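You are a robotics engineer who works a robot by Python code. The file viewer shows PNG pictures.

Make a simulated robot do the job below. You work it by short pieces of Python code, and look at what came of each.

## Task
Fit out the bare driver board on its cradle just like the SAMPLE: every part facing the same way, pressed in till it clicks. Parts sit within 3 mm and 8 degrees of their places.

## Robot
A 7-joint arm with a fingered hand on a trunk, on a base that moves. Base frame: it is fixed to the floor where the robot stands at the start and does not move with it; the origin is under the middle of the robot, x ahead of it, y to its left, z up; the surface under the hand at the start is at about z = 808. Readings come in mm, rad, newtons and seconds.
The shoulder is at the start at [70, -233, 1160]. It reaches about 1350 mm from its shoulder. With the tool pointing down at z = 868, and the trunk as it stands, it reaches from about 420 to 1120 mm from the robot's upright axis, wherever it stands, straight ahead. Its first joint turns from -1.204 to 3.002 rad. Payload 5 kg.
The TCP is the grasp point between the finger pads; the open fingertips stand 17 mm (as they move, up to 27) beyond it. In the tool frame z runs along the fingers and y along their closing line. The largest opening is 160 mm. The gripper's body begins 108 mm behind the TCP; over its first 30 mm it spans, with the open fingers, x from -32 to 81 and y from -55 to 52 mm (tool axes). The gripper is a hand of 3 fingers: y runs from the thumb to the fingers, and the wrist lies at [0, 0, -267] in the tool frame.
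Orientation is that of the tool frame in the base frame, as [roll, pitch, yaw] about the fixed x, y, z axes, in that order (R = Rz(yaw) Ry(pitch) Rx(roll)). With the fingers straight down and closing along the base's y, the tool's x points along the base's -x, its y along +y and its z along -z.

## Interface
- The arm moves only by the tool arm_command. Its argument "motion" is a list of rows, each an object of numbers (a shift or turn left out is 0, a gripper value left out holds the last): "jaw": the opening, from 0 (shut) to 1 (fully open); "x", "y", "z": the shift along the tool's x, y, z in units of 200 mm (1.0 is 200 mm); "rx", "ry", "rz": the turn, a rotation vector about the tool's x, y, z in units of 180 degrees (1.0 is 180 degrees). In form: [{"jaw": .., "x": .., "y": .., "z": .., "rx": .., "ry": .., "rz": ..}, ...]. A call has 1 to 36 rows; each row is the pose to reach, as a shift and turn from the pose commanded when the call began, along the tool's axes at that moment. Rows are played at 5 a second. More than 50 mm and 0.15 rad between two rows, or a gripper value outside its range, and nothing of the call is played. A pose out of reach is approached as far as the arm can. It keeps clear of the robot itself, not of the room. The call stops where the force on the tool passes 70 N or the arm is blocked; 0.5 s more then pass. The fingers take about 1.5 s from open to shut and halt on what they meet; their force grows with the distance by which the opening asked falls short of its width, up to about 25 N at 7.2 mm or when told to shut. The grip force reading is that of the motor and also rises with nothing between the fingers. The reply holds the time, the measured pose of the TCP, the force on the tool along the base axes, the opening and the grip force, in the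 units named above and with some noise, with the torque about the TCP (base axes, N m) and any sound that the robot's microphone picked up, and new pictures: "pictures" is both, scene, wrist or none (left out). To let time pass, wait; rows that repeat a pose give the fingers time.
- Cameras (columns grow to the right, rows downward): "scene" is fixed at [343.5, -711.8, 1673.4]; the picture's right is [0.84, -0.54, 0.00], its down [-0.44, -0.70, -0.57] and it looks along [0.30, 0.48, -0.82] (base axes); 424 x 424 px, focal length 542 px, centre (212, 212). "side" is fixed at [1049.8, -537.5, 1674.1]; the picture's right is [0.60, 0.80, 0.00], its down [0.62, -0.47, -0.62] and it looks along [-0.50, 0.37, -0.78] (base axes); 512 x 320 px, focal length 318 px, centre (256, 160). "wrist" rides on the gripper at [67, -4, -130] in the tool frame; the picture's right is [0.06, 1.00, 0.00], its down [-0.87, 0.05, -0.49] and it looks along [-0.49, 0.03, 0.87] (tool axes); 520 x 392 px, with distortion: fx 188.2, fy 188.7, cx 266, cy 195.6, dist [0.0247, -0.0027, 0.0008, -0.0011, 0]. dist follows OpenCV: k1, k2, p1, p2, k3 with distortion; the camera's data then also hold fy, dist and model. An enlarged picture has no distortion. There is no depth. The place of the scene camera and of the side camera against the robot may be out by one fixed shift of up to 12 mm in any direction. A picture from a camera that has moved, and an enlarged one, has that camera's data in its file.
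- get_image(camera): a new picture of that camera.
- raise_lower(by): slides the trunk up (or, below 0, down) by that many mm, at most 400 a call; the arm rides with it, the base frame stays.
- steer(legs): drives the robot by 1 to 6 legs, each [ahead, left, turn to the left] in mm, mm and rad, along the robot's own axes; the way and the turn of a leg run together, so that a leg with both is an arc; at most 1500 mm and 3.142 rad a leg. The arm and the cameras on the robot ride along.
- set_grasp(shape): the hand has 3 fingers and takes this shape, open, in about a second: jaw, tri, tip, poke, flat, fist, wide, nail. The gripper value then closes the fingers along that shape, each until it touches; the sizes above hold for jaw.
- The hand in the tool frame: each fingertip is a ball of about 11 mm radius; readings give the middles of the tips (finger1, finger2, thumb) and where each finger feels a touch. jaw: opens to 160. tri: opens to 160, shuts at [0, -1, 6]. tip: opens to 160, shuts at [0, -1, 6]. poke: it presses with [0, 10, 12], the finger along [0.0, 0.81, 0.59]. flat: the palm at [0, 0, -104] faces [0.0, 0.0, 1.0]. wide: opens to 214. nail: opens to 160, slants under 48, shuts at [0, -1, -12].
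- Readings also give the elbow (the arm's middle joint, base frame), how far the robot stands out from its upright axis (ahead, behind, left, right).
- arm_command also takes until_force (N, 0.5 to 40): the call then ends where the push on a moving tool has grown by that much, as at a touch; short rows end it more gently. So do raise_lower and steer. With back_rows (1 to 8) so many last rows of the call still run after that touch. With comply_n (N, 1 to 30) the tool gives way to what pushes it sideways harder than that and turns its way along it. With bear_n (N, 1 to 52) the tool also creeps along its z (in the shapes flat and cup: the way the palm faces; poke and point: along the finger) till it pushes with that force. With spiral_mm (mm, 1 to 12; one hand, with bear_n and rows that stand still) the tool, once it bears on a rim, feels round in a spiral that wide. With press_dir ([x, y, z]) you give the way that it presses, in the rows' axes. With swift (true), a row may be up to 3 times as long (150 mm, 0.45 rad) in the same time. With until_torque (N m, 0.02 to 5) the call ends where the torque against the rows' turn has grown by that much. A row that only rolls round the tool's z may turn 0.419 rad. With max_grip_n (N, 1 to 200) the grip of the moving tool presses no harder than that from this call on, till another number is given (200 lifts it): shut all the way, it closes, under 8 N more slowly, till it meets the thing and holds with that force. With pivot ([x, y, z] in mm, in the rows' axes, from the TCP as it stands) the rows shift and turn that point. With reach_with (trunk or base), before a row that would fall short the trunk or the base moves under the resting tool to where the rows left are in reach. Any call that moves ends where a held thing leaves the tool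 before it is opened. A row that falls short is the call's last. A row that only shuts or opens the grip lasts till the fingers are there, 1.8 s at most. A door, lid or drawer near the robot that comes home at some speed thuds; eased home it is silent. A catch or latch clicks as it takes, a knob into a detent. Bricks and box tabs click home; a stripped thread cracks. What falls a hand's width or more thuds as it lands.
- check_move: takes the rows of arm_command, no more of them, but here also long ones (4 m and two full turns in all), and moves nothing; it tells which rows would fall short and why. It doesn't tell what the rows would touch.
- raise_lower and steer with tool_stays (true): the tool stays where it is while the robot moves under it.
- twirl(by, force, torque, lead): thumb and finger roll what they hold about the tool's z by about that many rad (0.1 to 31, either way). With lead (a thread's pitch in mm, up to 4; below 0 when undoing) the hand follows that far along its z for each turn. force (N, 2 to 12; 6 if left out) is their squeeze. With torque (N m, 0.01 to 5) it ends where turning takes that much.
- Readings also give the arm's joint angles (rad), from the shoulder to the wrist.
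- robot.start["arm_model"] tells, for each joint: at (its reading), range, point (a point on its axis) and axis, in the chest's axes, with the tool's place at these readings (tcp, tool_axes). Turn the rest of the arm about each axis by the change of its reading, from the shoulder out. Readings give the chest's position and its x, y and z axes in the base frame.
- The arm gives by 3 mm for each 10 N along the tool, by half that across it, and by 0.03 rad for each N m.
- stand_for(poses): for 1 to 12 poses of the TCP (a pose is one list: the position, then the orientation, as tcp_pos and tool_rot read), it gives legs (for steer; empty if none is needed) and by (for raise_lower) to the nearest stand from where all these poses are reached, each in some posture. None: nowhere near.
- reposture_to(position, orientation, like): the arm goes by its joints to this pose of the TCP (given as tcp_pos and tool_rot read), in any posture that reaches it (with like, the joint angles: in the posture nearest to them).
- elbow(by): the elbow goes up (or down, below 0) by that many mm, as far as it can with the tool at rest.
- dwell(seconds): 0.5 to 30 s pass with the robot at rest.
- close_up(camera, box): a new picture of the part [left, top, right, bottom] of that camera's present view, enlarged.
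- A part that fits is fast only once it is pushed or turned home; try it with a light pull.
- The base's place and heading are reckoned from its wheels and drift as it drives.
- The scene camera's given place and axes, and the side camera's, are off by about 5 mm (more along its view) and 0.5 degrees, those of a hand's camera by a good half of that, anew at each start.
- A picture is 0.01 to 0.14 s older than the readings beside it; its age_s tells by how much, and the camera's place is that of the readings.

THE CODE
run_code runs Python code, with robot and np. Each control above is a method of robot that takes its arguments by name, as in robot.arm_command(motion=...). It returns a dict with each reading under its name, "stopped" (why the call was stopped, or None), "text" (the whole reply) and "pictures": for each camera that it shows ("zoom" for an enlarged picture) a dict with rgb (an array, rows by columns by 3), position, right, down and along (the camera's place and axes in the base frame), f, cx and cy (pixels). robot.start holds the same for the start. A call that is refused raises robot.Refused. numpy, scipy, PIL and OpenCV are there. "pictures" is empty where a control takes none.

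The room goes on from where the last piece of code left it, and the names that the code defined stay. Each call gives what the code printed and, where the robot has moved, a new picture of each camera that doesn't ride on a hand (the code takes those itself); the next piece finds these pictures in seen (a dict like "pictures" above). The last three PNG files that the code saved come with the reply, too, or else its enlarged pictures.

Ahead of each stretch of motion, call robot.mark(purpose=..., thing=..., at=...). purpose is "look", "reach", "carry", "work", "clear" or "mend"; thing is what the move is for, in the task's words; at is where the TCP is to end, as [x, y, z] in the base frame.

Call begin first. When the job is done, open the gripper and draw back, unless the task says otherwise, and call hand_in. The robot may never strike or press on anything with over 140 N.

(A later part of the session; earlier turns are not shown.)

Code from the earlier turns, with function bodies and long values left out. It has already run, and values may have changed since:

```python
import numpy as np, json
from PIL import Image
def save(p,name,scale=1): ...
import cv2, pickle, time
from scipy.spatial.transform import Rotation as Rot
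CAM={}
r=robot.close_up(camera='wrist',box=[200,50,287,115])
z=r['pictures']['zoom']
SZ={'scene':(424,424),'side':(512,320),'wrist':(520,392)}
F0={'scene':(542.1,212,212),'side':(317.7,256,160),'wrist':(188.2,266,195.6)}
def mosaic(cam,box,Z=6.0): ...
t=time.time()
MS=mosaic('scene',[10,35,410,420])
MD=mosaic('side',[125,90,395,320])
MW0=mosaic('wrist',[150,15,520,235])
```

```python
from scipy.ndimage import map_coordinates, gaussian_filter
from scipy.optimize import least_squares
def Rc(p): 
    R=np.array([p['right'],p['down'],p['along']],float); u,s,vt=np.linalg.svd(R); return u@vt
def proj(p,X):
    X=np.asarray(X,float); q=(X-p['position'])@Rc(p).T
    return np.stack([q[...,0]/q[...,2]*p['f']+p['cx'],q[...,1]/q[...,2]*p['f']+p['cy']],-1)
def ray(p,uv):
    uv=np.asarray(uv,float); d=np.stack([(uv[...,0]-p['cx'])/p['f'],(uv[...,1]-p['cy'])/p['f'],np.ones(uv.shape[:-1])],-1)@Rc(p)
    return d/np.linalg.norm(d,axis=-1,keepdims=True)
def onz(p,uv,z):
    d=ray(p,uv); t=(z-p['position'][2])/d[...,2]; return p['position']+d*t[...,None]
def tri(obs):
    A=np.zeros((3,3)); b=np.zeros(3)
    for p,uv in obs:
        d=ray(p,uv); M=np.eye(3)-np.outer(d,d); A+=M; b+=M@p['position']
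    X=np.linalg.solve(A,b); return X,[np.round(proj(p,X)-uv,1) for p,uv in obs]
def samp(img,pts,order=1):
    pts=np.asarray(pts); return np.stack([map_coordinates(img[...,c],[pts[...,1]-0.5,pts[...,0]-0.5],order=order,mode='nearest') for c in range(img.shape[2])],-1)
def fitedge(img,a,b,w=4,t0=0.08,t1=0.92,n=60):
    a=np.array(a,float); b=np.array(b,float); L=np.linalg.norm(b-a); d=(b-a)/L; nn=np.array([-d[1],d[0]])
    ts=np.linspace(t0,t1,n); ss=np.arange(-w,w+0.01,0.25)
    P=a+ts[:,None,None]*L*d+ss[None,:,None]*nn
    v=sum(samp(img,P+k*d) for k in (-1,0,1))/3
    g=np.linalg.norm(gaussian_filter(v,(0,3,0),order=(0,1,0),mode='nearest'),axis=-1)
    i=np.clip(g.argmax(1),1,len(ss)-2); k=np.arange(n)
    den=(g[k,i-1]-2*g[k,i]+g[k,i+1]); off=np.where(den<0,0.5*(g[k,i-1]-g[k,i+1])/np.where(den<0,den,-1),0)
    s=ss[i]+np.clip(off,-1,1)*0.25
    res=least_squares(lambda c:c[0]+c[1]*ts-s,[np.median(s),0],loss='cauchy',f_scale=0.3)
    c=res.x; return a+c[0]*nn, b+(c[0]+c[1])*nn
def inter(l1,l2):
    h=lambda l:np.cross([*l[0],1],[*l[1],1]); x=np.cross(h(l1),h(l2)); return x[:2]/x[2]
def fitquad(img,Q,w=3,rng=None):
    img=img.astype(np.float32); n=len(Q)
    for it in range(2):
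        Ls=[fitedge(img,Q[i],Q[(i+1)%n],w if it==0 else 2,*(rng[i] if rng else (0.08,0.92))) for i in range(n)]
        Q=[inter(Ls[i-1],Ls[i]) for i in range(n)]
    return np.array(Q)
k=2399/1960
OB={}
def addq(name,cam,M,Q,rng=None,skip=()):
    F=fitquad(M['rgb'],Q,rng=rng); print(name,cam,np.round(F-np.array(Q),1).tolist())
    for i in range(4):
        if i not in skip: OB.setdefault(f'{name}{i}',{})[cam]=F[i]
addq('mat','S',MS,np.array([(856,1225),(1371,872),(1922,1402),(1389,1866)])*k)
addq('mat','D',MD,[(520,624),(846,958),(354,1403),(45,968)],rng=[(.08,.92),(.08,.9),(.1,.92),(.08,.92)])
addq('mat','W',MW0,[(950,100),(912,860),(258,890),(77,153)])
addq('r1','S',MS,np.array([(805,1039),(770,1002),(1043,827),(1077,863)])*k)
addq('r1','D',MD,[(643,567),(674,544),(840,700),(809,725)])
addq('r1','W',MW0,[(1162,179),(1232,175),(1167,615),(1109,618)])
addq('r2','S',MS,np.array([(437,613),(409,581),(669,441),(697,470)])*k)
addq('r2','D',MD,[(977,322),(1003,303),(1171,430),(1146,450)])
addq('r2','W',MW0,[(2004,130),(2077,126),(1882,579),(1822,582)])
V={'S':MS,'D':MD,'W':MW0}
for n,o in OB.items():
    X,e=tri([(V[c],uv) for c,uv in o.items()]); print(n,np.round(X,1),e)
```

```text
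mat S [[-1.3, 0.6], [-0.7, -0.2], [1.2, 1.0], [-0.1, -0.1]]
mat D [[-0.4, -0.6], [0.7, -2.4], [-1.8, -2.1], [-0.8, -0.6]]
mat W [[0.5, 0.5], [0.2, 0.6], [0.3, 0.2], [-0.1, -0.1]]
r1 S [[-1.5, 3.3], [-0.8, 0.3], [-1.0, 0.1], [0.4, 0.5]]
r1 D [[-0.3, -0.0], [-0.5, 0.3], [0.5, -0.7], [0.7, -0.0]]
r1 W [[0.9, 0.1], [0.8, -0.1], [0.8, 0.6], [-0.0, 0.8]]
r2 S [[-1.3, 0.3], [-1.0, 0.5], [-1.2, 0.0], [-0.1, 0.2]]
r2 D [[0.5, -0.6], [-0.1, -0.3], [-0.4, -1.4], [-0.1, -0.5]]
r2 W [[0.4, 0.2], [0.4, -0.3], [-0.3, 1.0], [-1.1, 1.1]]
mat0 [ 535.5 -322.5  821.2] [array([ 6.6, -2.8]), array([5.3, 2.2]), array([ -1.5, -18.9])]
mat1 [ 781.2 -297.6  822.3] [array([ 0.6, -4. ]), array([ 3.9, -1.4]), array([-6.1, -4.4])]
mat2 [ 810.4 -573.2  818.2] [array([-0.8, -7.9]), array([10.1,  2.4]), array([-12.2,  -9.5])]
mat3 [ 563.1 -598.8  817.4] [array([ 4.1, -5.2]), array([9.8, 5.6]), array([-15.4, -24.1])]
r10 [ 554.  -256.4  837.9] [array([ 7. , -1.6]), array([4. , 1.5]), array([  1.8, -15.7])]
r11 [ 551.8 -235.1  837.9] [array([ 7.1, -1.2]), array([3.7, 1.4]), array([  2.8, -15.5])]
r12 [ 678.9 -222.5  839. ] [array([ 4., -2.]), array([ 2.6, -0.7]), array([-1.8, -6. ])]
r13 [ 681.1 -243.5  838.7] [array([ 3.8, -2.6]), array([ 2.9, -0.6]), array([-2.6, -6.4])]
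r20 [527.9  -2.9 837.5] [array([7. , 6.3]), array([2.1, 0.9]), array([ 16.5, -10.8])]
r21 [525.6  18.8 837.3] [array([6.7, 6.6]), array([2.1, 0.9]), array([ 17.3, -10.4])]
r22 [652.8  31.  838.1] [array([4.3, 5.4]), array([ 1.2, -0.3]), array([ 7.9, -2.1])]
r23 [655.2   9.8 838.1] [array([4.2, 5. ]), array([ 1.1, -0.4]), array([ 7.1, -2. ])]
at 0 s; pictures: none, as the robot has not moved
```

```python
addq('sb','S',MS,np.array([(1268,702),(879,341),(1089,128),(1504,476)])*k,rng=[(.03,.97),(.08,.92),(.03,.97),(.08,.92)])
addq('sb','D',MD,[(977,852),(1309,546),(1534,629),(1190,979)],rng=[(.02,.98),(.2,.92),(.08,.92),(.08,.92)],skip=(1,))
addq('bb','S',MS,np.array([(312,472),(39,155),(278,40),(569,343)])*k,rng=[(.08,.92),(.15,.4),(.15,.92),(.08,.92)],skip=(1,2))
addq('bb','D',MD,[(1091,242),(1349,53),(1513,151),(1259,359)])
def blob(img,uv,r=5,dark=True):
    g=img.astype(np.float32).mean(2); uv=np.array(uv,float)
    for it in range(4):
        x0,y0=int(uv[0]-r-1),int(uv[1]-r-1); P=g[y0:y0+2*r+3,x0:x0+2*r+3]; yy,xx=np.mgrid[y0:y0+2*r+3,x0:x0+2*r+3]+0.5
        m=(xx-uv[0])**2+(yy-uv[1])**2<=r*r
        v=P if not dark else -P; lo=np.percentile(v[m],30); hi=v[m].max(); w=np.clip(v-(lo+0.3*(hi-lo)),0,None)*m
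        uv=np.array([(w*xx).sum(),(w*yy).sum()])/w.sum()
    return uv
for nm,s,d in [('bh0',(481,373),(1212,315)),('bh1',(127,119),(1398,89))]:
    OB[nm]={'S':blob(MS['rgb'],np.array(s)*k,10),'D':blob(MD['rgb'],d,7)}
V0={c:{kk:vv for kk,vv in V[c].items()} for c in V}
def adj(p,x):
    q=dict(p); R=Rc(p)@Rot.from_rotvec(x[3:6]).as_matrix().T
    q['right'],q['down'],q['along']=R; q['position']=np.array(p['position'])+x[:3]; return q
names=[n for n,o in OB.items() if len(o)>=2]
X0=np.array([tri([(V0[c],uv) for c,uv in OB[n].items()])[0] for n in names])
def resf(x):
    C={'S':adj(V0['S'],x[0:6]),'D':adj(V0['D'],x[6:12]),'W':adj(V0['W'],x[12:18])}; sh=x[18:21]; X=x[21:].reshape(-1,3)
    r=[(x[0:3]-sh)/5,x[3:6]/0.009,(x[6:9]-sh)/5,x[9:12]/0.009,x[12:15]/2.5,x[15:18]/0.005,sh/6]
    for i,n in enumerate(names):
        for c,uv in OB[n].items(): r.append((proj(C[c],X[i])-uv)/0.5)
    return np.concatenate(r)
s=least_squares(resf,np.r_[np.zeros(21),X0.ravel()],loss='soft_l1',x_scale='jac'); x=s.x
print(np.round(x[:21],4))
C={'S':adj(V0['S'],x[0:6]),'D':adj(V0['D'],x[6:12]),'W':adj(V0['W'],x[12:18])}
PT={}
for i,n in enumerate(names):
    PT[n]=x[21:].reshape(-1,3)[i]; print(n,np.round(PT[n],1),{c:np.round(proj(C[c],PT[n])-uv,1).tolist() for c,uv in OB[n].items()})
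```

```text
sb S [[0.1, 2.4], [-1.2, -6.1], [0.2, -0.6], [0.3, -1.8]]
sb D [[-0.6, -2.9], [3.9, -1.3], [0.4, -1.3], [-2.2, 0.5]]
bb S [[-0.1, 2.0], [5.8, 7.3], [-18.2, -17.5], [-1.0, -2.1]]
bb D [[0.6, -1.4], [0.1, -1.5], [1.1, -0.3], [0.5, 0.8]]
[-2.2690e-01  3.8178e+00 -5.1885e+00 -4.8000e-03 -5.5000e-03  7.0000e-03
  3.1955e+00  2.7176e+00 -2.8852e+00  3.4000e-03 -4.8000e-03  4.5000e-03
 -1.8110e-01 -3.9950e-01  4.7560e-01  4.0000e-04  4.0000e-03 -3.0000e-03
  1.0569e+00  2.4547e+00 -3.0118e+00]
mat0 [ 536.  -319.5  811.6] {'S': [-0.2, -0.1], 'D': [-0.1, -0.0], 'W': [-0.1, 0.1]}
mat1 [ 784.6 -293.1  811.8] {'S': [-0.0, -0.1], 'D': [-0.0, 0.1], 'W': [-0.0, -0.1]}
mat2 [ 814.1 -571.6  812.1] {'S': [0.1, -0.0], 'D': [0.1, -0.0], 'W': [-0.0, -0.1]}
mat3 [ 565.4 -597.9  811.9] {'S': [-0.0, 0.0], 'D': [0.0, -0.0], 'W': [-0.0, 0.0]}
r10 [ 554.3 -252.2  827.3] {'S': [0.1, 0.1], 'D': [-0.1, 0.0], 'W': [0.2, 0.0]}
r11 [ 552.  -230.6  827.1] {'S': [0.0, -0.0], 'D': [0.0, 0.1], 'W': [-0.0, -0.1]}
r12 [ 680.7 -216.9  827.5] {'S': [0.0, 0.0], 'D': [0.0, -0.0], 'W': [-0.0, 0.0]}
r13 [ 683.1 -238.2  827.2] {'S': [-0.0, -0.0], 'D': [-0.0, 0.0], 'W': [-0.0, -0.0]}
r20 [527.2   4.2 827. ] {'S': [0.1, 0.2], 'D': [0.1, -0.1], 'W': [0.1, 0.0]}
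r21 [524.8  26.  827. ] {'S': [-0.0, -0.1], 'D': [0.0, -0.1], 'W': [-0.1, -0.0]}
r22 [653.5  39.6 827. ] {'S': [0.1, -0.1], 'D': [0.1, 0.1], 'W': [-0.0, -0.2]}
r23 [655.9  18.2 827. ] {'S': [-0.1, 0.1], 'D': [-0.1, -0.1], 'W': [0.0, 0.2]}
sb0 [ 786.7 -217.5  834.3] {'S': [-0.0, -0.0], 'D': [-0.0, 0.1]}
sb2 [876.4  53.5 889.2] {'S': [0.1, 0.1], 'D': [0.1, -0.1]}
sb3 [ 903.7 -205.1  889.5] {'S': [-0.0, -0.0], 'D': [-0.0, 0.0]}
bb0 [516.2 105.7 823.4] {'S': [0.0, 0.0], 'D': [0.0, -0.0]}
bb3 [645.5 119.5 823.4] {'S': [0.0, 0.0], 'D': [0.0, -0.0]}
bh0 [603.9 121.9 823.5] {'S': [0.0, 0.0], 'D': [0.0, -0.0]}
bh1 [534.3 361.5 824. ] {'S': [-0.0, -0.1], 'D': [-0.1, 0.1]}
at 0 s; pictures: none, as the robot has not moved
```

```python
def rect(p,O,ex,ey,xr,yr,s=5):
    xs=np.arange(xr[0],xr[1],1/s)+0.5/s; ys=np.arange(yr[0],yr[1],1/s)+0.5/s
    X=np.asarray(O)+xs[None,:,None]*np.asarray(ex)+ys[:,None,None]*np.asarray(ey)
    uv=proj(p,X).astype(np.float32)-0.5
    return cv2.remap(p['rgb'],uv[...,0],uv[...,1],cv2.INTER_CUBIC)
zb=823.45
Bq=np.array([onz(C['D'],OB[f'bb{i}']['D'],zb) for i in range(4)]); print(np.round(Bq,2), np.linalg.norm(Bq-np.roll(Bq,1,0),axis=1))
Bc=Bq.mean(0); eb=(Bq[1]-Bq[0]+Bq[2]-Bq[3]); eb/=np.linalg.norm(eb); ea=np.cross(eb,[0,0,1]); print(Bc,np.degrees(np.arctan2(ea[1],ea[0])))
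# board frame: a across (about +x), b along (about +y). picture: right=-b, down=-a  (as the robot sees it)
I1=rect(C['D'],Bc,-eb,-ea,(-135,135),(-70,70),6); I2=rect(C['S'],Bc,-eb,-ea,(-135,135),(-70,70),6)
I=((I1.astype(float)*1.3+I2)/2).clip(0,255).astype(np.uint8)
for t in range(-130,131,10):
    cv2.line(I,(int((135-t)*6),0),(int((135-t)*6),12),(255,255,0),1); cv2.putText(I,str(t),(int((135-t)*6)-14,26),0,0.4,(255,255,0),1)
for t in range(-60,61,10):
    cv2.line(I,(0,int((70-t)*6)),(10,int((70-t)*6)),(255,255,0),1); cv2.putText(I,str(t),(10,int((70-t)*6)+4),0,0.4,(255,255,0),1)
Image.fromarray(I).save('a.png')
```

```text
[[516.19 105.63 823.45]
 [489.04 363.78 823.45]
 [618.25 377.63 823.45]
 [645.52 119.45 823.45]] [130.06788932 259.57471695 129.95278597 259.61325325]
[567.25146327 241.62254027 823.45      ] 6.016984656953217
at 0 s; pictures: a.png
```

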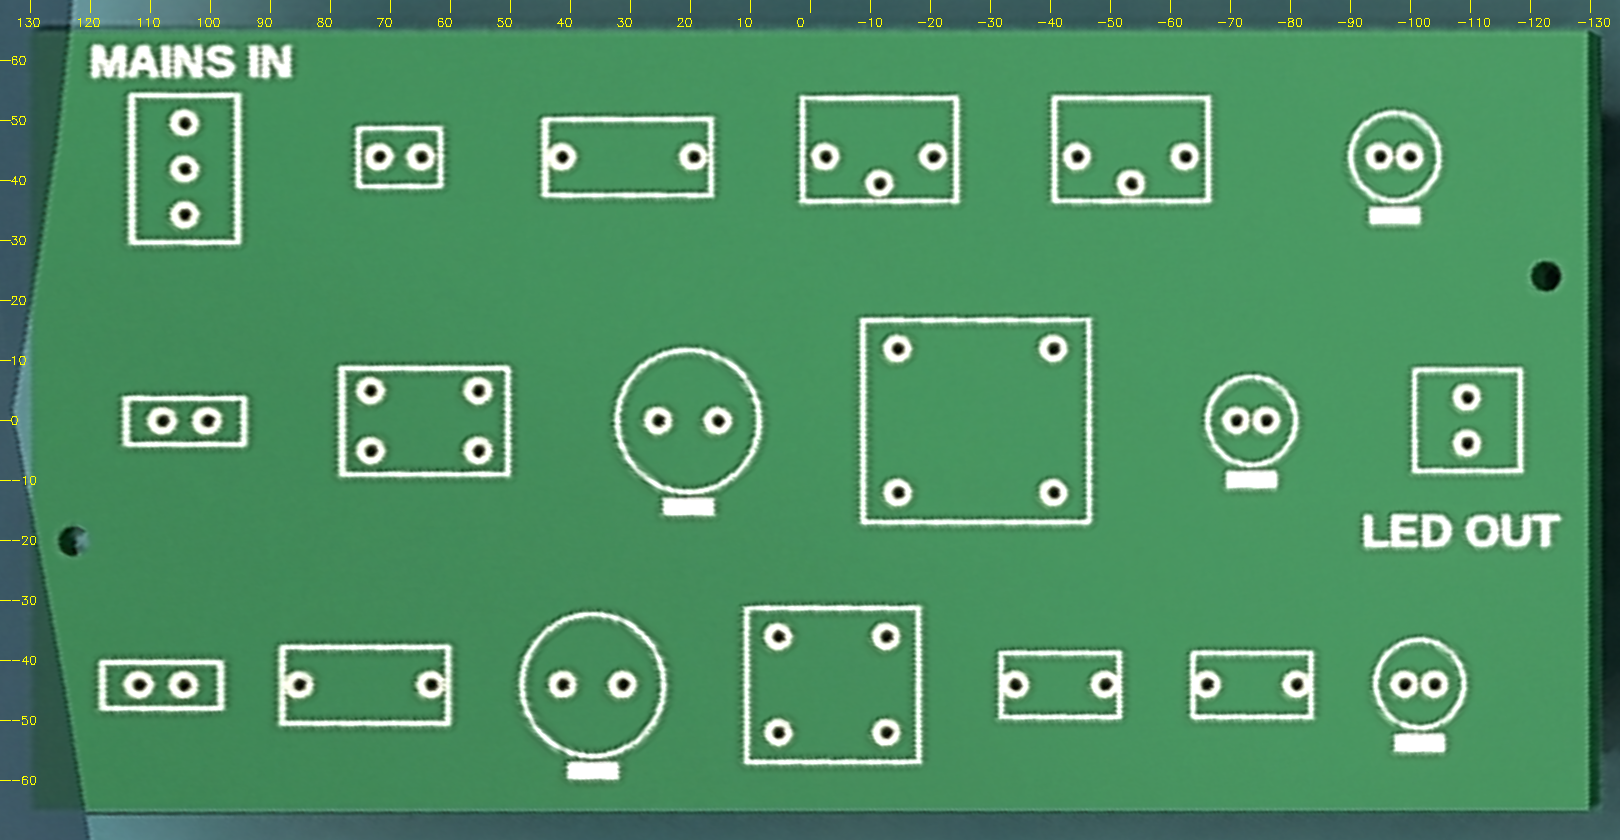

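```python
def crop(p,box,s=2,name='a.png'):
    im=Image.fromarray(p['rgb']).crop(box); im=im.resize((int(im.width*s),int(im.height*s)),Image.BICUBIC); im.save(name); return im
crop(MD,(970,520,1560,990),2.4,'a.png')
crop(MS,(1060,140,1860,870),1.7,'b.png')
```

```text
at 0 s; pictures: a.png, b.png
```

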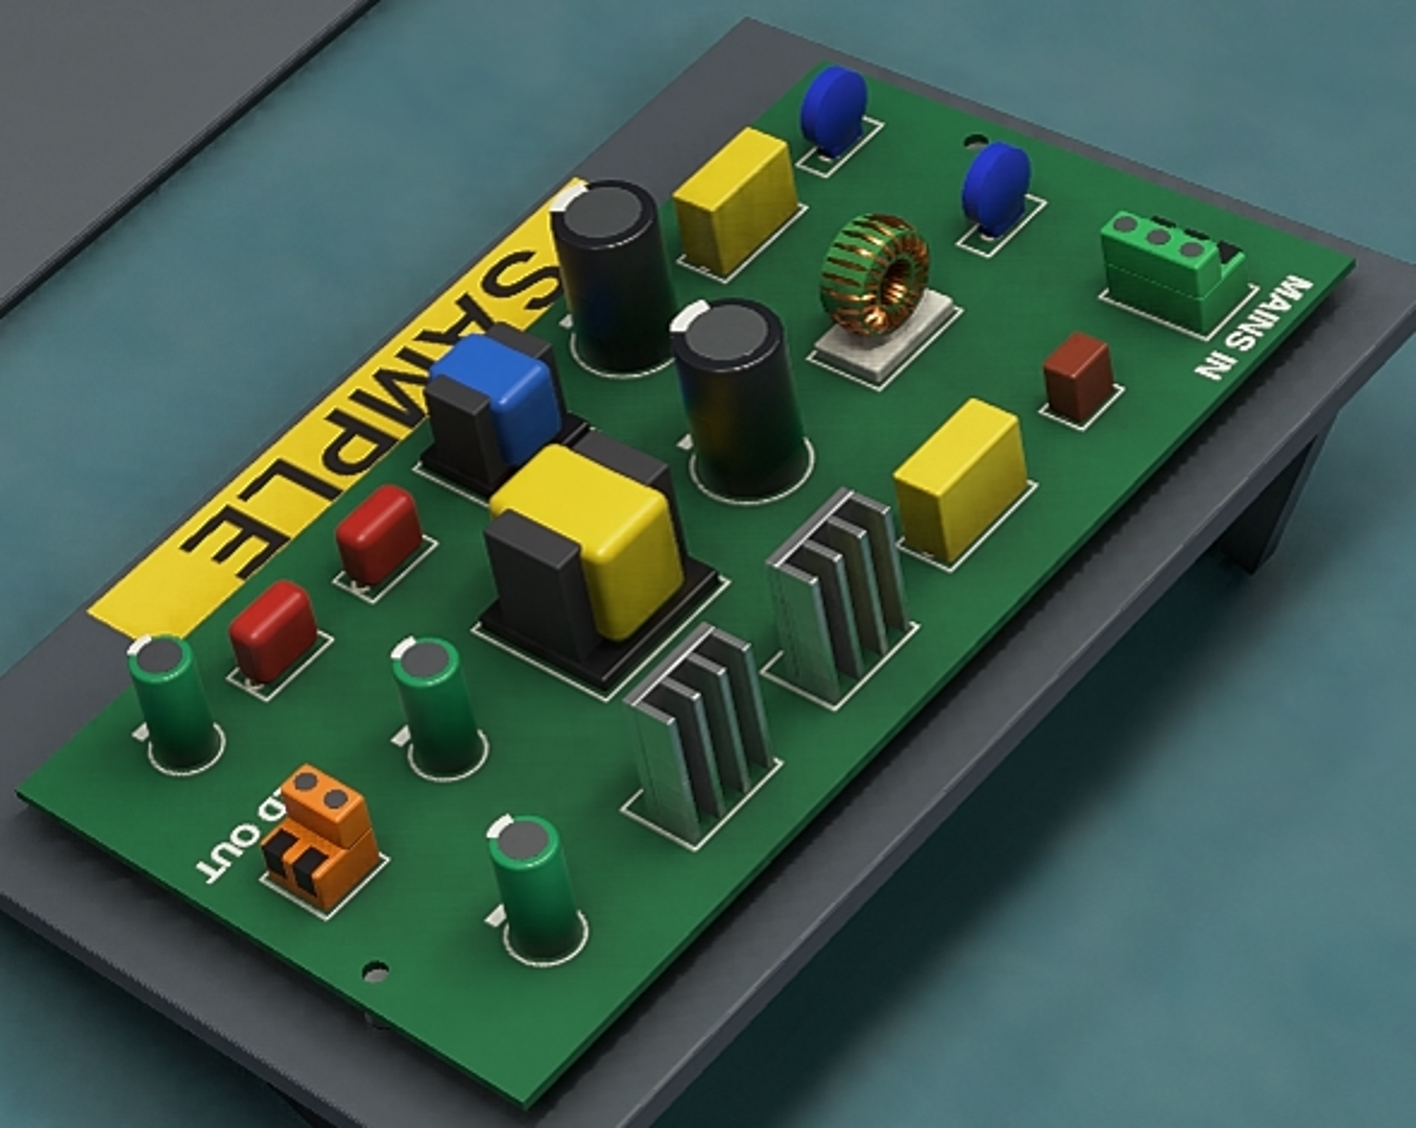

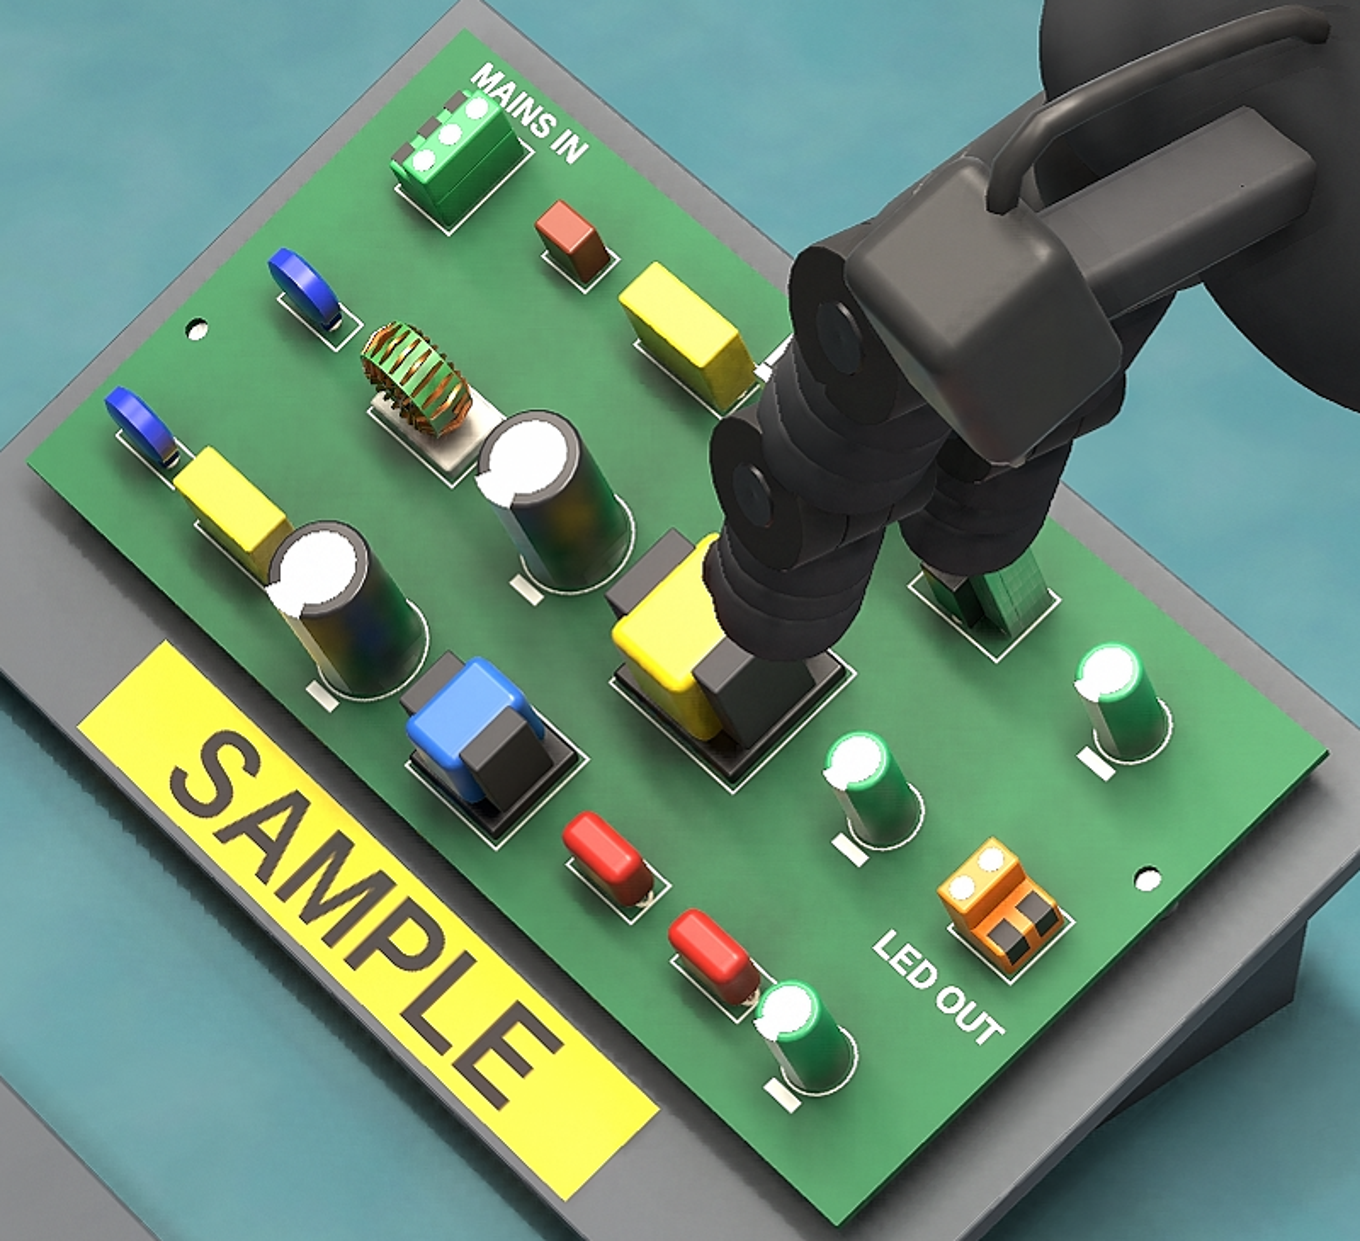

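```python
clk={'fuse':((192,273),(137,965),(1406,1699)),'discA':((354,262),(237,884),(1293,1563)),'hsA':((512,246),(329,801),(1187,1420)),
'orange':((671,244),(415,752),(1092,1332)),'bigA':((861,224),(505,666),(988,1186)),'yelA':((227,481),(206,1053),(1545,1580)),
'green':((370,474),(299,982),(1438,1467)),'toroid':((535,462),(402,890),(1322,1325)),'trafoY':((692,455),(492,817),(1218,1208)),
'redA':((847,447),(584,765),(1117,1124)),'discB':((270,658),(281,1157),(1671,1474)),'redB':((415,650),(385,1074),(1553,1358)),
'yelB':((556,647),(482,989),(1446,1239)),'bigB':((700,648),(571,900),(1349,1110)),'hsB':((850,640),(662,832),(1249,1011)),
'smA':((433,818),(464,1170),(1685,1248)),'trafoB':((571,806),(563,1081),(1571,1141)),'smB':((707,804),(656,1003),(1467,1036)),'smC':((844,797),(746,927),(1367,937))}
Mq=np.array([PT[f'mat{i}'] for i in range(4)]); Mc=Mq.mean(0); ma=(Mq[1]-Mq[0]+Mq[2]-Mq[3]); ma[2]=0; ma/=np.linalg.norm(ma); mb=np.cross([0,0,1],ma)
print(Mc,np.degrees(np.arctan2(ma[1],ma[0])))
TOP={}
for n,(w,d,s_) in clk.items():
    X,e=tri([(C['W'],np.array(w,float)),(C['D'],np.array(d,float)),(C['S'],np.array(s_)*k)]); TOP[n]=X
    print(n,np.round(X,1),np.round([(X-Mc)@ma,(X-Mc)@mb,X[2]-Mc[2]],1),np.abs(e).max())
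# mat bottom corner, cradle plate
print(tri([(C['S'],np.array([800,1120])*k),(C['D'],np.array([608,593.]))]))
print(tri([(C['S'],np.array([1127,904])*k),(C['D'],np.array([808,781.]))]))
ims=[]
for c,pts in [('S',[np.array((967,883))*k,np.array((520,548))*k]),('D',[(779,650),(1040,354)]),('W',[(1176,493),(1962,301)])]:
    for q in pts:
        x0,y0=int(q[0])-25,int(q[1])-25; ims.append(cv2.resize(C[c]['rgb'][y0:y0+50,x0:x0+50],None,fx=5,fy=5,interpolation=cv2.INTER_CUBIC)); print(c,x0,y0)
Image.fromarray(np.hstack(ims)).save('a.png')
```

```text
[ 675.04399183 -445.51275928  811.83403351] 6.044122301080751
fuse [ 597.  -561.6  824.8] [ -89.9 -107.2   13. ] 1.9
discA [ 591.1 -507.3  829.7] [-90.  -52.6  17.9] 1.6
hsA [ 585.8 -453.5  843.9] [-89.6   1.4  32.1] 2.3
orange [ 580.3 -405.3  830.2] [-90.   50.   18.4] 0.5
bigA [ 574.5 -347.5  847.9] [-89.7 108.1  36. ] 1.7
yelA [ 656.6 -555.4  831.8] [ -29.9 -107.3   20. ] 1.3
green [ 651.3 -506.4  830.1] [-30.  -58.1  18.3] 0.3
toroid [ 644.6 -447.8  840.1] [-30.5   0.9  28.3] 2.3
trafoY [ 639.1 -394.9  843.2] [-30.4  54.1  31.3] 2.0
redA [ 633.6 -341.2  826. ] [-30.2 108.1  14.1] 1.7
discB [ 715.6 -549.1  828.7] [  29.5 -107.3   16.8] 2.0
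redB [ 709.8 -495.3  826.1] [ 29.3 -53.1  14.2] 1.5
yelB [ 704.3 -441.6  831.4] [29.5  0.8 19.5] 0.9
bigB [ 699.  -388.6  847.4] [29.9 54.1 35.6] 0.9
hsB [ 694.  -334.8  843.4] [ 30.5 108.1  31.5] 0.9
smA [ 770.3 -489.5  836.6] [ 90.1 -53.8  24.7] 0.6
trafoB [ 763.1 -435.4  835.8] [88.7  0.8 24. ] 1.9
smB [ 758.6 -382.3  836.4] [89.7 54.1 24.5] 1.0
smC [ 753.2 -328.6  835.9] [ 90.  108.   24.1] 2.1
(array([ 542.60624973, -268.06794315,  803.03649045]), [array([1.2, 1.3]), array([ 0.6, -0.8])])
(array([ 698.30957767, -250.97491244,  804.31448548]), [array([-1.5, -1.7]), array([-0.8,  1.2])])
S 1158 1055
S 611 645
D 754 625
D 1015 329
W 1151 468
W 1937 276
at 0 s; pictures: a.png
```

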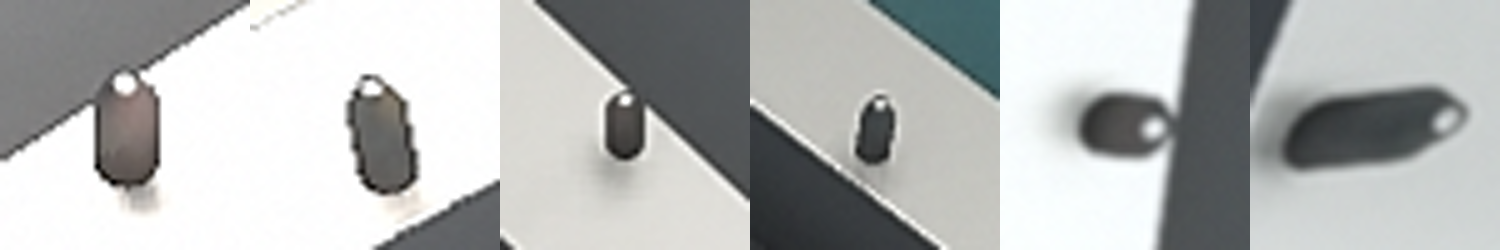

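```python
def Rof(r): return Rot.from_euler('xyz',r['tool_rot']).as_matrix()
r0=robot.start
tipsW=np.array(r0['tcp_pos'])+np.array(r0['fingertips'])@Rof(r0).T; print(tipsW)
MW1=mosaic('wrist',[80,140,430,270])
C['W1']=adj(MW1,x[12:18])
def tipcrops(p,tips,half=70,s=2.5,R=11):
    out=[]
    for T in tips:
        uv=proj(p,T); d=(T-p['position'])@Rc(p)[2]; rr=p['f']*R/d; h=int(rr*2.2)
        M=np.array([[150/h,0,150-(uv[0]-0.5)*150/h],[0,150/h,150-(uv[1]-0.5)*150/h]])
        im=cv2.warpAffine(p['rgb'],M,(300,300),flags=cv2.INTER_CUBIC); im=(255*(im/255.)**0.6).astype(np.uint8)
        dv=T-p['position']; D=np.linalg.norm(dv); dv/=D; e1=np.cross(dv,[0,0,1]); e1/=np.linalg.norm(e1); e2=np.cross(dv,e1)
        an=np.linspace(0,2*np.pi,40); q=proj(p,T-dv*R*R/D+np.sqrt(R*R-(R*R/D)**2)*(np.cos(an)[:,None]*e1+np.sin(an)[:,None]*e2))
        q=(q-uv)*150/h+150
        for a_ in q: cv2.circle(im,(int(a_[0]),int(a_[1])),1,(255,0,0),-1)
        out.append(im)
    return np.hstack(out)
Image.fromarray(np.vstack([tipcrops(C[c],tipsW) for c in ['S','D','W1']])).save('a.png')
```

```text
[[ 683.43895773 -303.09551892 1135.67618082]
 [ 713.13993848 -303.71270646 1136.31713493]
 [ 698.13673842 -485.00262945 1138.45437843]]
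at 0 s; pictures: a.png
```

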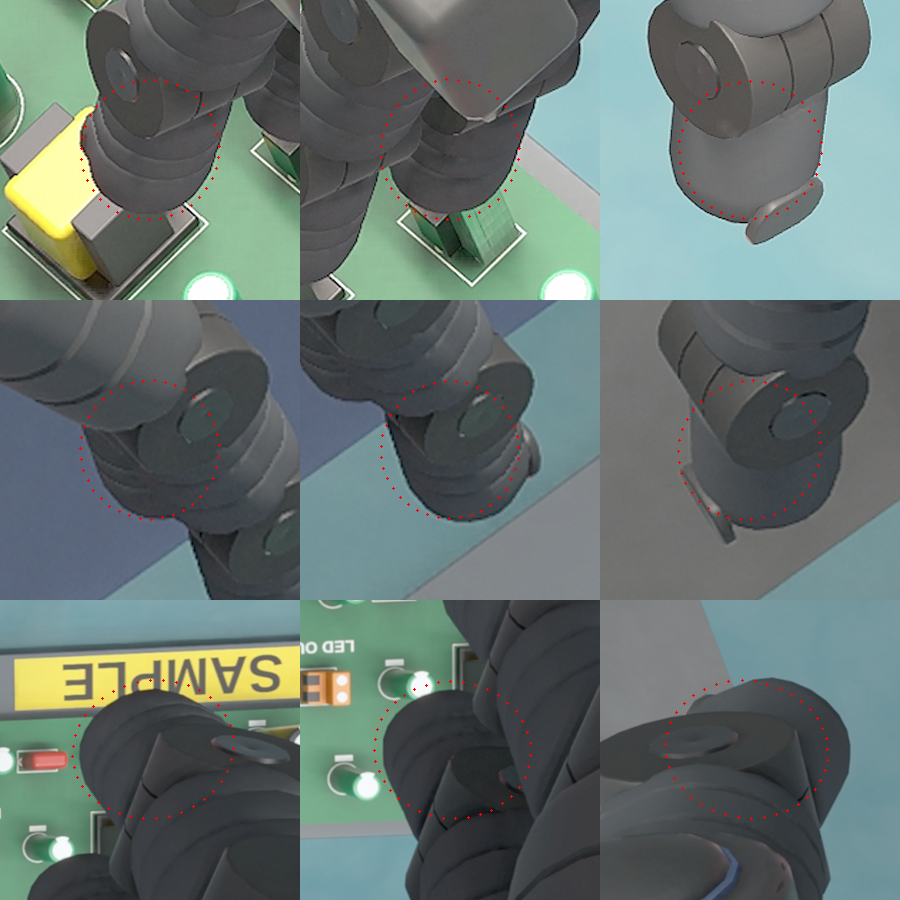

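```python
from scipy.interpolate import PchipInterpolator, CubicSpline
RD=np.diag([-1.,1,-1])
def Rpsi(psi): return Rot.from_euler('z',psi,degrees=True).as_matrix()@RD
def psiof(R,near=50):
    a=np.degrees(np.arctan2(-R[0,1],R[1,1])); return (a-near+180)%360-180+near
LAST=robot.start; LOG=[]
PSI=0.0
def cur(): return np.array(LAST['tcp_pos'],float),Rof(LAST)
def row(p,R,jaw=None,p0=None,R0=None):
    if p0 is None: p0,R0=cur()
    d=R0.T@(np.asarray(p)-p0)/200; rv=Rot.from_matrix(R0.T@R).as_rotvec()/np.pi
    o=dict(x=float(d[0]),y=float(d[1]),z=float(d[2]),rx=float(rv[0]),ry=float(rv[1]),rz=float(rv[2]))
    if jaw is not None: o['jaw']=float(np.clip(jaw,0,1))
    return o
def chk(poses):
    r=robot.check_move(motion=[row(p,Rpsi(ps)) for p,ps in poses]); print(r['text'])
chk([((650,-100,1000),50),((567,242,900),96),((567,242,830),96),((567,242,880),96),((604,-106,880),96),((604,-106,835),96)])
chk([((600,-560,900),6),((600,-560,825),6),((600,-560,825),96),((600,-560,825),186),((600,-106,850),186),((600,0,840),186)])
chk([((600,-350,900),-40),((575,-347,835),-84),((694,-335,835),-84),((753,-328,825),-84),((600,-106,850),-84),((600,0,840),-84)])
```

```text
would fall short: row 2, 3, 4, 5, 6 (row 2: joint 2, 5 at its end (1 is at the shoulder); short by 368.0 mm and 0.803 rad; another posture of the arm reaches the last pose; with reach_with the robot looks for a place from which the rows are in reach)
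fingertips at the last pose, as now bent (base frame): [[516.0, -128.0, 829.0], [512.0, -99.0, 829.0], [695.0, -94.0, 832.0]]
would fall short: row 4, 5, 6 (row 4: joint 7 at its end (1 is at the shoulder); short by 0.0 mm and 0.681 rad; another posture of the arm reaches the last pose; with reach_with the robot looks for a place from which the rows are in reach)
fingertips at the last pose, as now bent (base frame): [[624.0, -86.0, 835.0], [594.0, -89.0, 835.0], [590.0, 93.0, 837.0]]
would fall short: row 5, 6 (row 5: joint 1, 2, 7 at its end (1 is at the shoulder); short by 14.0 mm and 0.017 rad; another posture of the arm reaches the last pose; with reach_with the robot looks for a place from which the rows are in reach)
fingertips at the last pose, as now bent (base frame): [[688.0, 26.0, 835.0], [691.0, -4.0, 835.0], [508.0, -8.0, 836.0]]
at 0 s; pictures: scene, side
```

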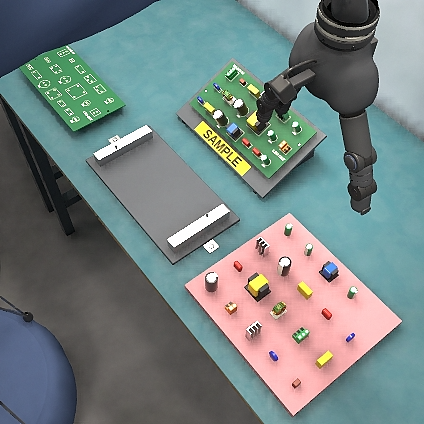

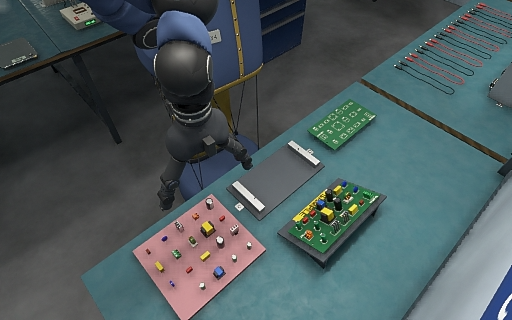

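```python
AM=robot.start['arm_model']; qa=np.array(AM['at']); QR=np.array(AM['range']); JP=np.array(AM['point']); JA=np.array(AM['axis']); JA/=np.linalg.norm(JA,axis=1)[:,None]
T0p=np.array(AM['tcp']); T0R=np.array(AM['tool_axes']).T
CH=np.array(robot.start['chest position']); CR=np.array(robot.start['chest axes']).T
def rod(a,t):
    K=np.array([[0,-a[2],a[1]],[a[2],0,-a[0]],[-a[1],a[0],0]]); return np.eye(3)+np.sin(t)*K+(1-np.cos(t))*K@K
def fk(q,ch=None):
    ch=CH if ch is None else ch
    R=np.eye(3); t=np.zeros(3); P=[];A=[]
    for i in range(7):
        P.append(R@JP[i]+t); A.append(R@JA[i]); Ri=rod(JA[i],q[i]-qa[i]); t=R@(JP[i]-Ri@JP[i])+t; R=R@Ri
    return ch+CR@(R@T0p+t), CR@R@T0R, ch+np.array(P)@CR.T, np.array(A)@CR.T
def ik(p,R,q0,ch=None,it=80,wm=0.05):
    q=np.array(q0,float)
    for _ in range(it):
        pp,RR,P,A=fk(q,ch); e=np.r_[(p-pp)/300,Rot.from_matrix(R@RR.T).as_rotvec()]
        J=np.vstack([np.cross(A,pp-P).T/300,A.T]); Ji=J.T@np.linalg.inv(J@J.T+1e-4*np.eye(6))
        g=wm*(np.exp(-(q-QR[:,0])/0.2)-np.exp(-(QR[:,1]-q)/0.2))*4
        dq=Ji@e+(np.eye(7)-Ji@J)@g; m=np.abs(dq).max(); q=np.clip(q+dq*min(1,0.25/max(m,1e-9)),QR[:,0],QR[:,1])
    pp,RR,P,A=fk(q,ch); return q,np.linalg.norm(pp-p)+300*np.linalg.norm(Rot.from_matrix(R@RR.T).as_rotvec()),P[3]
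def marg(q): return np.minimum(q-QR[:,0],QR[:,1]-q).min()
rng=np.random.default_rng(0)
def sols(p,psi,ch=None,n=12):
    out=[]
    for i in range(n):
        q,e,el=ik(np.array(p,float),Rpsi(psi),qa if i==0 else rng.uniform(QR[:,0],QR[:,1]),ch)
        if e<3 and not any(np.abs(q-o[0]).max()<0.4 for o in out): out.append((q,el,i))
    for q,el,i in out: print(p,psi,i,np.round(q,2),round(marg(q),2),np.round(el))
    if not out: print(p,psi,'none')
for p,psi in [((567,242,830),96),((567,242,830),-84),((604,-106,835),96),((604,0,835),96),((600,-560,825),6),((760,-400,825),6)]: sols(p,psi)
def pose6(p,psi): return [float(v) for v in p]+[float(v) for v in Rot.from_matrix(Rpsi(psi)).as_euler('xyz')]
print(robot.stand_for(poses=[pose6((567,242,830),96),pose6((604,-106,835),96),pose6((567,242,900),96)])['text'])
```

```text
(567, 242, 830) 96 1 [ 2.04 -0.11 -2.    1.85 -0.99  0.32  0.28] 0.29 [ 572. -139. 1395.]
(567, 242, 830) -84 1 [ 2.15 -0.16 -2.11  1.87 -0.81  0.37 -2.8 ] 0.2 [ 541. -112. 1442.]
(604, -106, 835) 96 5 [ 2.05  0.52 -2.11  2.19 -1.11  0.18 -0.09] 0.33 [ 524. -487. 1374.]
(604, 0, 835) 96 5 [ 2.06  0.31 -2.1   2.11 -1.03  0.22  0.06] 0.4 [ 559. -375. 1399.]
(600, -560, 825) 6 0 [-0.54  2.14  0.16  2.02 -0.96  0.26  0.63] 0.42 [ 259. -702. 1407.]
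(600, -560, 825) 6 1 [ 2.17 -0.06  2.23  2.03  0.79  0.3   1.16] 0.34 [ 548. -227. 1457.]
(600, -560, 825) 6 5 [ 2.21  1.29 -2.29  1.98 -1.41  0.11  0.54] 0.06 [ 231. -766. 1249.]
(760, -400, 825) 6 0 [-0.93  2.41  0.59  1.8  -0.97  0.34  0.83] 0.16 [ 433. -594. 1394.]
(760, -400, 825) 6 3 [ 2.11 -0.29  2.35  1.81  0.87  0.37  1.59] 0.11 [ 551.  -99. 1419.]
legs: []
by: 0.0
at 0 s; pictures: scene, side
```

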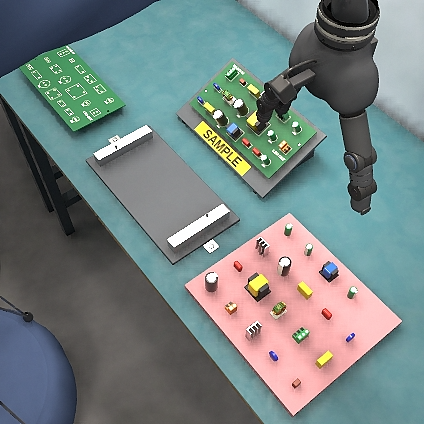

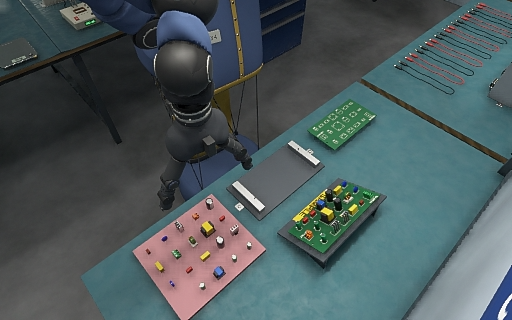

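```python
pts=[((567,242,830),96),((604,0,835),96),((555,0,835),96),((660,-200,835),96),((570,-210,835),96),((575,-347,835),96),((753,-328,825),96),((770,-490,825),96),((716,-549,825),96),((597,-561,825),96)]
for fam,q0 in [('A',qa),('B',np.array([2.05,0.52,-2.11,2.19,-1.11,0.18,-0.09]))]:
  for dz in (-150,0,100,200,300,380):
    out=[]
    for p,psi in pts:
        q,e,el=ik(np.array(p,float),Rpsi(psi),q0,CH+[0,0,dz],it=120)
        m=np.minimum(q-QR[:,0],QR[:,1]-q)[:6]
        out.append('  --   ' if e>3 else f'{m.min():.2f}/j{m.argmin()+1}')
    print(fam,dz,out)
```

```text
A -150 ['  --   ', '  --   ', '  --   ', '0.05/j2', '0.12/j2', '0.25/j2', '0.10/j2', '0.18/j2', '0.25/j2', '0.32/j2']
A 0 ['  --   ', '  --   ', '  --   ', '0.04/j2', '0.09/j2', '0.25/j4', '0.10/j2', '0.21/j2', '0.30/j2', '0.42/j2']
A 100 ['  --   ', '  --   ', '  --   ', '  --   ', '0.04/j2', '0.22/j1', '0.06/j2', '0.13/j1', '0.22/j1', '0.41/j1']
A 200 ['  --   ', '  --   ', '  --   ', '  --   ', '  --   ', '0.05/j1', '  --   ', '  --   ', '0.06/j1', '0.19/j1']
A 300 ['  --   ', '  --   ', '  --   ', '  --   ', '  --   ', '  --   ', '  --   ', '  --   ', '  --   ', '  --   ']
A 380 ['  --   ', '  --   ', '  --   ', '  --   ', '  --   ', '  --   ', '  --   ', '  --   ', '  --   ', '  --   ']
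B -150 ['0.34/j2', '0.41/j4', '0.31/j4', '0.30/j5', '0.23/j4', '0.15/j5', '0.22/j5', '0.12/j5', '0.06/j5', '  --   ']
B 0 ['0.30/j2', '0.40/j4', '0.30/j4', '0.33/j5', '0.22/j4', '0.21/j5', '0.28/j5', '0.21/j5', '0.16/j5', '0.05/j5']
B 100 ['0.28/j2', '0.43/j5', '0.35/j4', '0.35/j5', '0.26/j4', '0.26/j5', '0.32/j5', '0.28/j5', '0.24/j5', '0.17/j5']
B 200 ['0.28/j2', '0.42/j5', '0.41/j5', '0.38/j5', '0.35/j4', '0.32/j5', '0.37/j5', '0.35/j5', '0.33/j5', '0.29/j5']
B 300 ['0.28/j2', '0.41/j5', '0.41/j5', '0.41/j5', '0.40/j5', '0.40/j5', '0.42/j5', '0.42/j5', '0.42/j5', '0.42/j5']
B 380 ['0.29/j2', '0.42/j5', '0.41/j5', '0.45/j5', '0.44/j5', '0.46/j5', '0.47/j5', '0.49/j5', '0.50/j5', '0.52/j5']
at 0 s; pictures: none, as the robot has not moved
```

```python
def upd(r,tag='',verbose=True):
    global LAST
    LAST=r; LOG.append((tag,{k_:v for k_,v in r.items() if k_!='pictures'}))
    if verbose: show(r,tag)
    return r
def show(r,tag=''):
    R=Rof(r); known={'stopped','text','time_s','tcp_pos','tool_rot','ft_force','wrist_torque','grip_width','finger_force','shape','fingertips','joint angles','elbow','trunk travel left (down, up)','robot x, y, heading','stands out','chest position','chest axes','pictures','arm_model'}
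    extra=[l for l in r['text'].split('\n') if l.split(':')[0] not in known]
    print(f"[{tag}] t={r['time_s']} p={r['tcp_pos']} psi={psiof(R):.1f} tilt={np.round(R[:2,2],3).tolist()} F={r['ft_force']} w={r['grip_width']} gf={r['finger_force']} stop={r['stopped']} {extra if extra else ''}")
qB,e,el=ik(np.array([567,242,950.]),Rpsi(96),[2.05,0.52,-2.11,2.19,-1.11,0.18,-0.09],CH+[0,0,300],it=150); print(np.round(qB,2),e,el)
robot.mark(purpose='reach',thing='bare driver board',at=[567,242,950])
r=upd(robot.raise_lower(by=300),'trunk')
P6=pose6((567.2,241.6,950),96.0)
r=upd(robot.reposture_to(position=P6[:3],orientation=P6[3:],like=[float(v) for v in qB]),'over board'); print(r['text'])
r=robot.get_image(camera='wrist'); save(r['pictures']['wrist'],'a.png',1.5)
```

```text
[ 1.69 -0.12 -2.04  1.74 -1.08  0.04  0.17] 0.0024221268405229643 [ 620.3770682  -130.95039826 1510.28009541]
[trunk] t=4.1 p=[698.4, -392.7, 1442.0] psi=-0.0 tilt=[-0.002, 0.002] F=[0.1, -0.8, 0.2] w=159.9 gf=0.0 stop=None 
[over board] t=17.2 p=[567.5, 241.5, 950.5] psi=96.1 tilt=[-0.002, 0.002] F=[0.1, 0.6, 0.1] w=160.0 gf=0.1 stop=None 
time_s: 17.2
tcp_pos: [567.5, 241.5, 950.5]
tool_rot: [3.14, 0.002, -1.464]
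ft_force: [0.1, 0.6, 0.1]
wrist_torque: [-0.02, -0.02, -0.02]
grip_width: 160.0
finger_force: 0.1
shape: jaw
fingertips: [[15.5, 89.8, 7.0], [-15.2, 89.4, 6.0], [0.1, -91.4, 4.6]]
joint angles: [1.669, -0.113, -2.011, 1.747, -1.11, 0.016, 0.164]
elbow: [622.8, -136.6, 1502.7]
trunk travel left (down, up): [-850.0, 90.0]
robot x, y, heading: [0.8, 0.3, -0.003]
stands out: [710.0, 280.0, 298.0, 311.0]
chest position: [6.1, -0.9, 1464.2]
chest axes: [[1.0, 0.0, -0.0047], [0.0, 1.0, 0.0007], [0.0047, -0.0007, 1.0]]
at 17 s; pictures: scene, side, a.png
```

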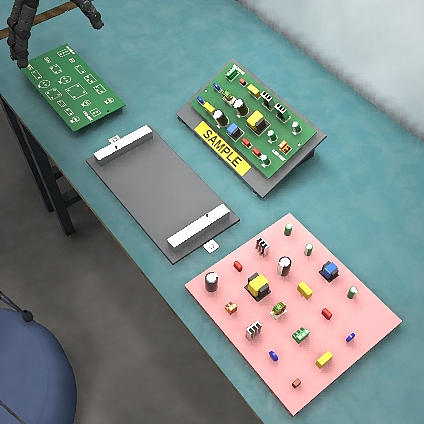

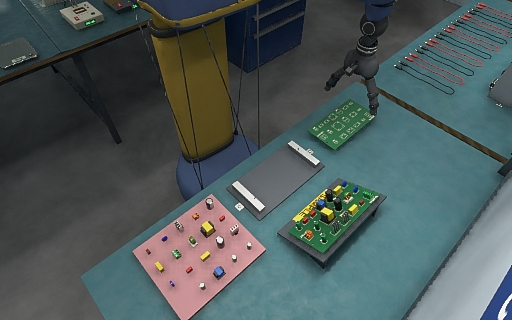

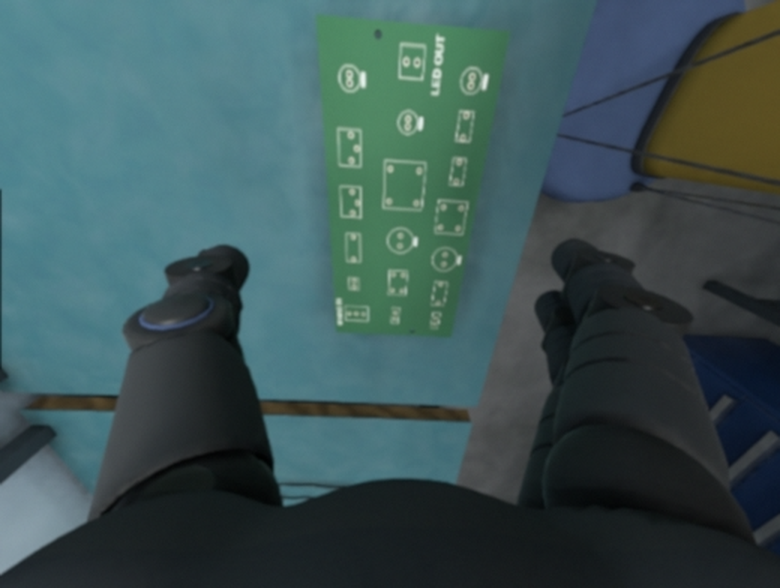

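```python
ADJ={'scene':x[0:6].copy(),'side':x[6:12].copy()}
MW2=mosaic('wrist',[200,3,350,232]); MS2=mosaic('scene',[10,30,330,205]); 
print({k_:v for k_,v in MW2.items() if k_!='rgb'})
def camtool(p,r):
    R=Rof(r); return R.T@(p['position']-np.array(r['tcp_pos'])), Rc(p)@R
print(camtool(MW0,robot.start)); print(camtool(MW2,LAST))
padpx={'green':[(184.5,123),(184.5,169),(184.5,215)],'fuse':[(379,157),(421,157)],'yel1':[(562,157),(694,157)],'hs1':[(825,157),(933,157),(879,183)],'hs2':[(1077,157),(1185,157),(1131,183)],'sm1':[(1380,157),(1410,157)],
'disc1':[(163,421),(208,421)],'toroid':[(371,391),(479,391),(371,451),(479,451)],'big1':[(658,421),(718,421)],'trafoY':[(898,349),(1054,349),(898,493),(1054,493)],'sm2':[(1236,421),(1266,421)],'orange':[(1467,397),(1467,444)],
'disc2':[(139,685),(184,685)],'yel2':[(299,685),(431,685)],'big2':[(563,685),(623,685)],'trafoB':[(778,637),(886,637),(778,733),(886,733)],'red1':[(1015,685),(1105,685)],'red2':[(1207,685),(1297,685)],'sm3':[(1405,685),(1435,685)]}
PADN=[];PAD=[]
for n,l in padpx.items():
    for u,v in l: PADN.append(n); PAD.append((70-(v+.5)/6,135-(u+.5)/6))
PAD=np.array(PAD)
def padtemplate(s,h):
    g=(np.arange(-h,h+1))/s; rr=np.hypot(*np.meshgrid(g,g)); T=np.where(rr<0.85,-1.0,np.where(rr<2.2,1.0,-0.2)); return gaussian_filter(T,s*0.25).astype(np.float32)
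def findpad(p,X,ex,ey,search=2.0,s=8):
    h=int(2.3*s); m=h+int(search*s)
    I=rect(p,X,ex,ey,(-(m+.5)/s,(m+.49)/s),(-(m+.5)/s,(m+.49)/s),s)[...,0].astype(np.float32)
    cc=cv2.matchTemplate(I,padtemplate(s,h),cv2.TM_CCOEFF_NORMED); j,i=np.unravel_index(cc.argmax(),cc.shape)
    if not(0<i<cc.shape[1]-1 and 0<j<cc.shape[0]-1): return None,0
    dx=0.5*(cc[j,i-1]-cc[j,i+1])/(cc[j,i-1]-2*cc[j,i]+cc[j,i+1]); dy=0.5*(cc[j-1,i]-cc[j+1,i])/(cc[j-1,i]-2*cc[j,i]+cc[j+1,i])
    c0=(cc.shape[0]-1)/2; Y=X+(i+dx-c0)/s*np.asarray(ex)+(j+dy-c0)/s*np.asarray(ey)
    return proj(p,Y),cc[j,i]
C['S2']=adj(MS2,ADJ['scene']); C['W2']=dict(MW2)
PW=Bc+PAD[:,:1]*ea+PAD[:,1:]*eb
I=MW2['rgb'].copy()
for q in proj(MW2,PW): cv2.circle(I,(int(q[0]),int(q[1])),2,(255,0,0),-1)
Image.fromarray(I).resize((I.shape[1]*2//3,I.shape[0]*2//3)).save('a.png')
uv=proj(C['S2'],np.array([PT['sb0'],PT['sb2'],PT['sb3']])); print(uv)
crop(MS2,(1050,130,1870,900),1.2,'b.png')
```

```text
{'position': array([ 580. ,  176.5, 1078.5]), 'right': array([-0.9854, -0.1701,  0.0022]), 'down': array([-0.1468,  0.857 ,  0.494 ]), 'along': array([-0.0859,  0.4865, -0.8695]), 'f': 1129.1999999999998, 'cx': 394.0484238410595, 'cy': 1135.0343812943336, 'age_s': 0.123, 'n': 8}
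(array([  65.05687354,   -2.11483786, -128.96891356]), array([[ 6.20917127e-02,  9.98070448e-01,  1.50044659e-05],
       [-8.68417388e-01,  5.40331782e-02, -4.92880975e-01],
       [-4.91930746e-01,  3.05907937e-02,  8.70096744e-01]]))
(array([  65.70596103,   -5.29613427, -128.14026552]), array([[ 6.40716701e-02,  9.97945027e-01, -7.37775481e-04],
       [-8.68733377e-01,  5.54119570e-02, -4.92170535e-01],
       [-4.91118256e-01,  3.21751183e-02,  8.70498490e-01]]))
[[1552.07810071  891.5712864 ]
 [1333.15633964  186.12646762]
 [1841.11183752  610.82800486]]
at 17 s; pictures: a.png, b.png
```

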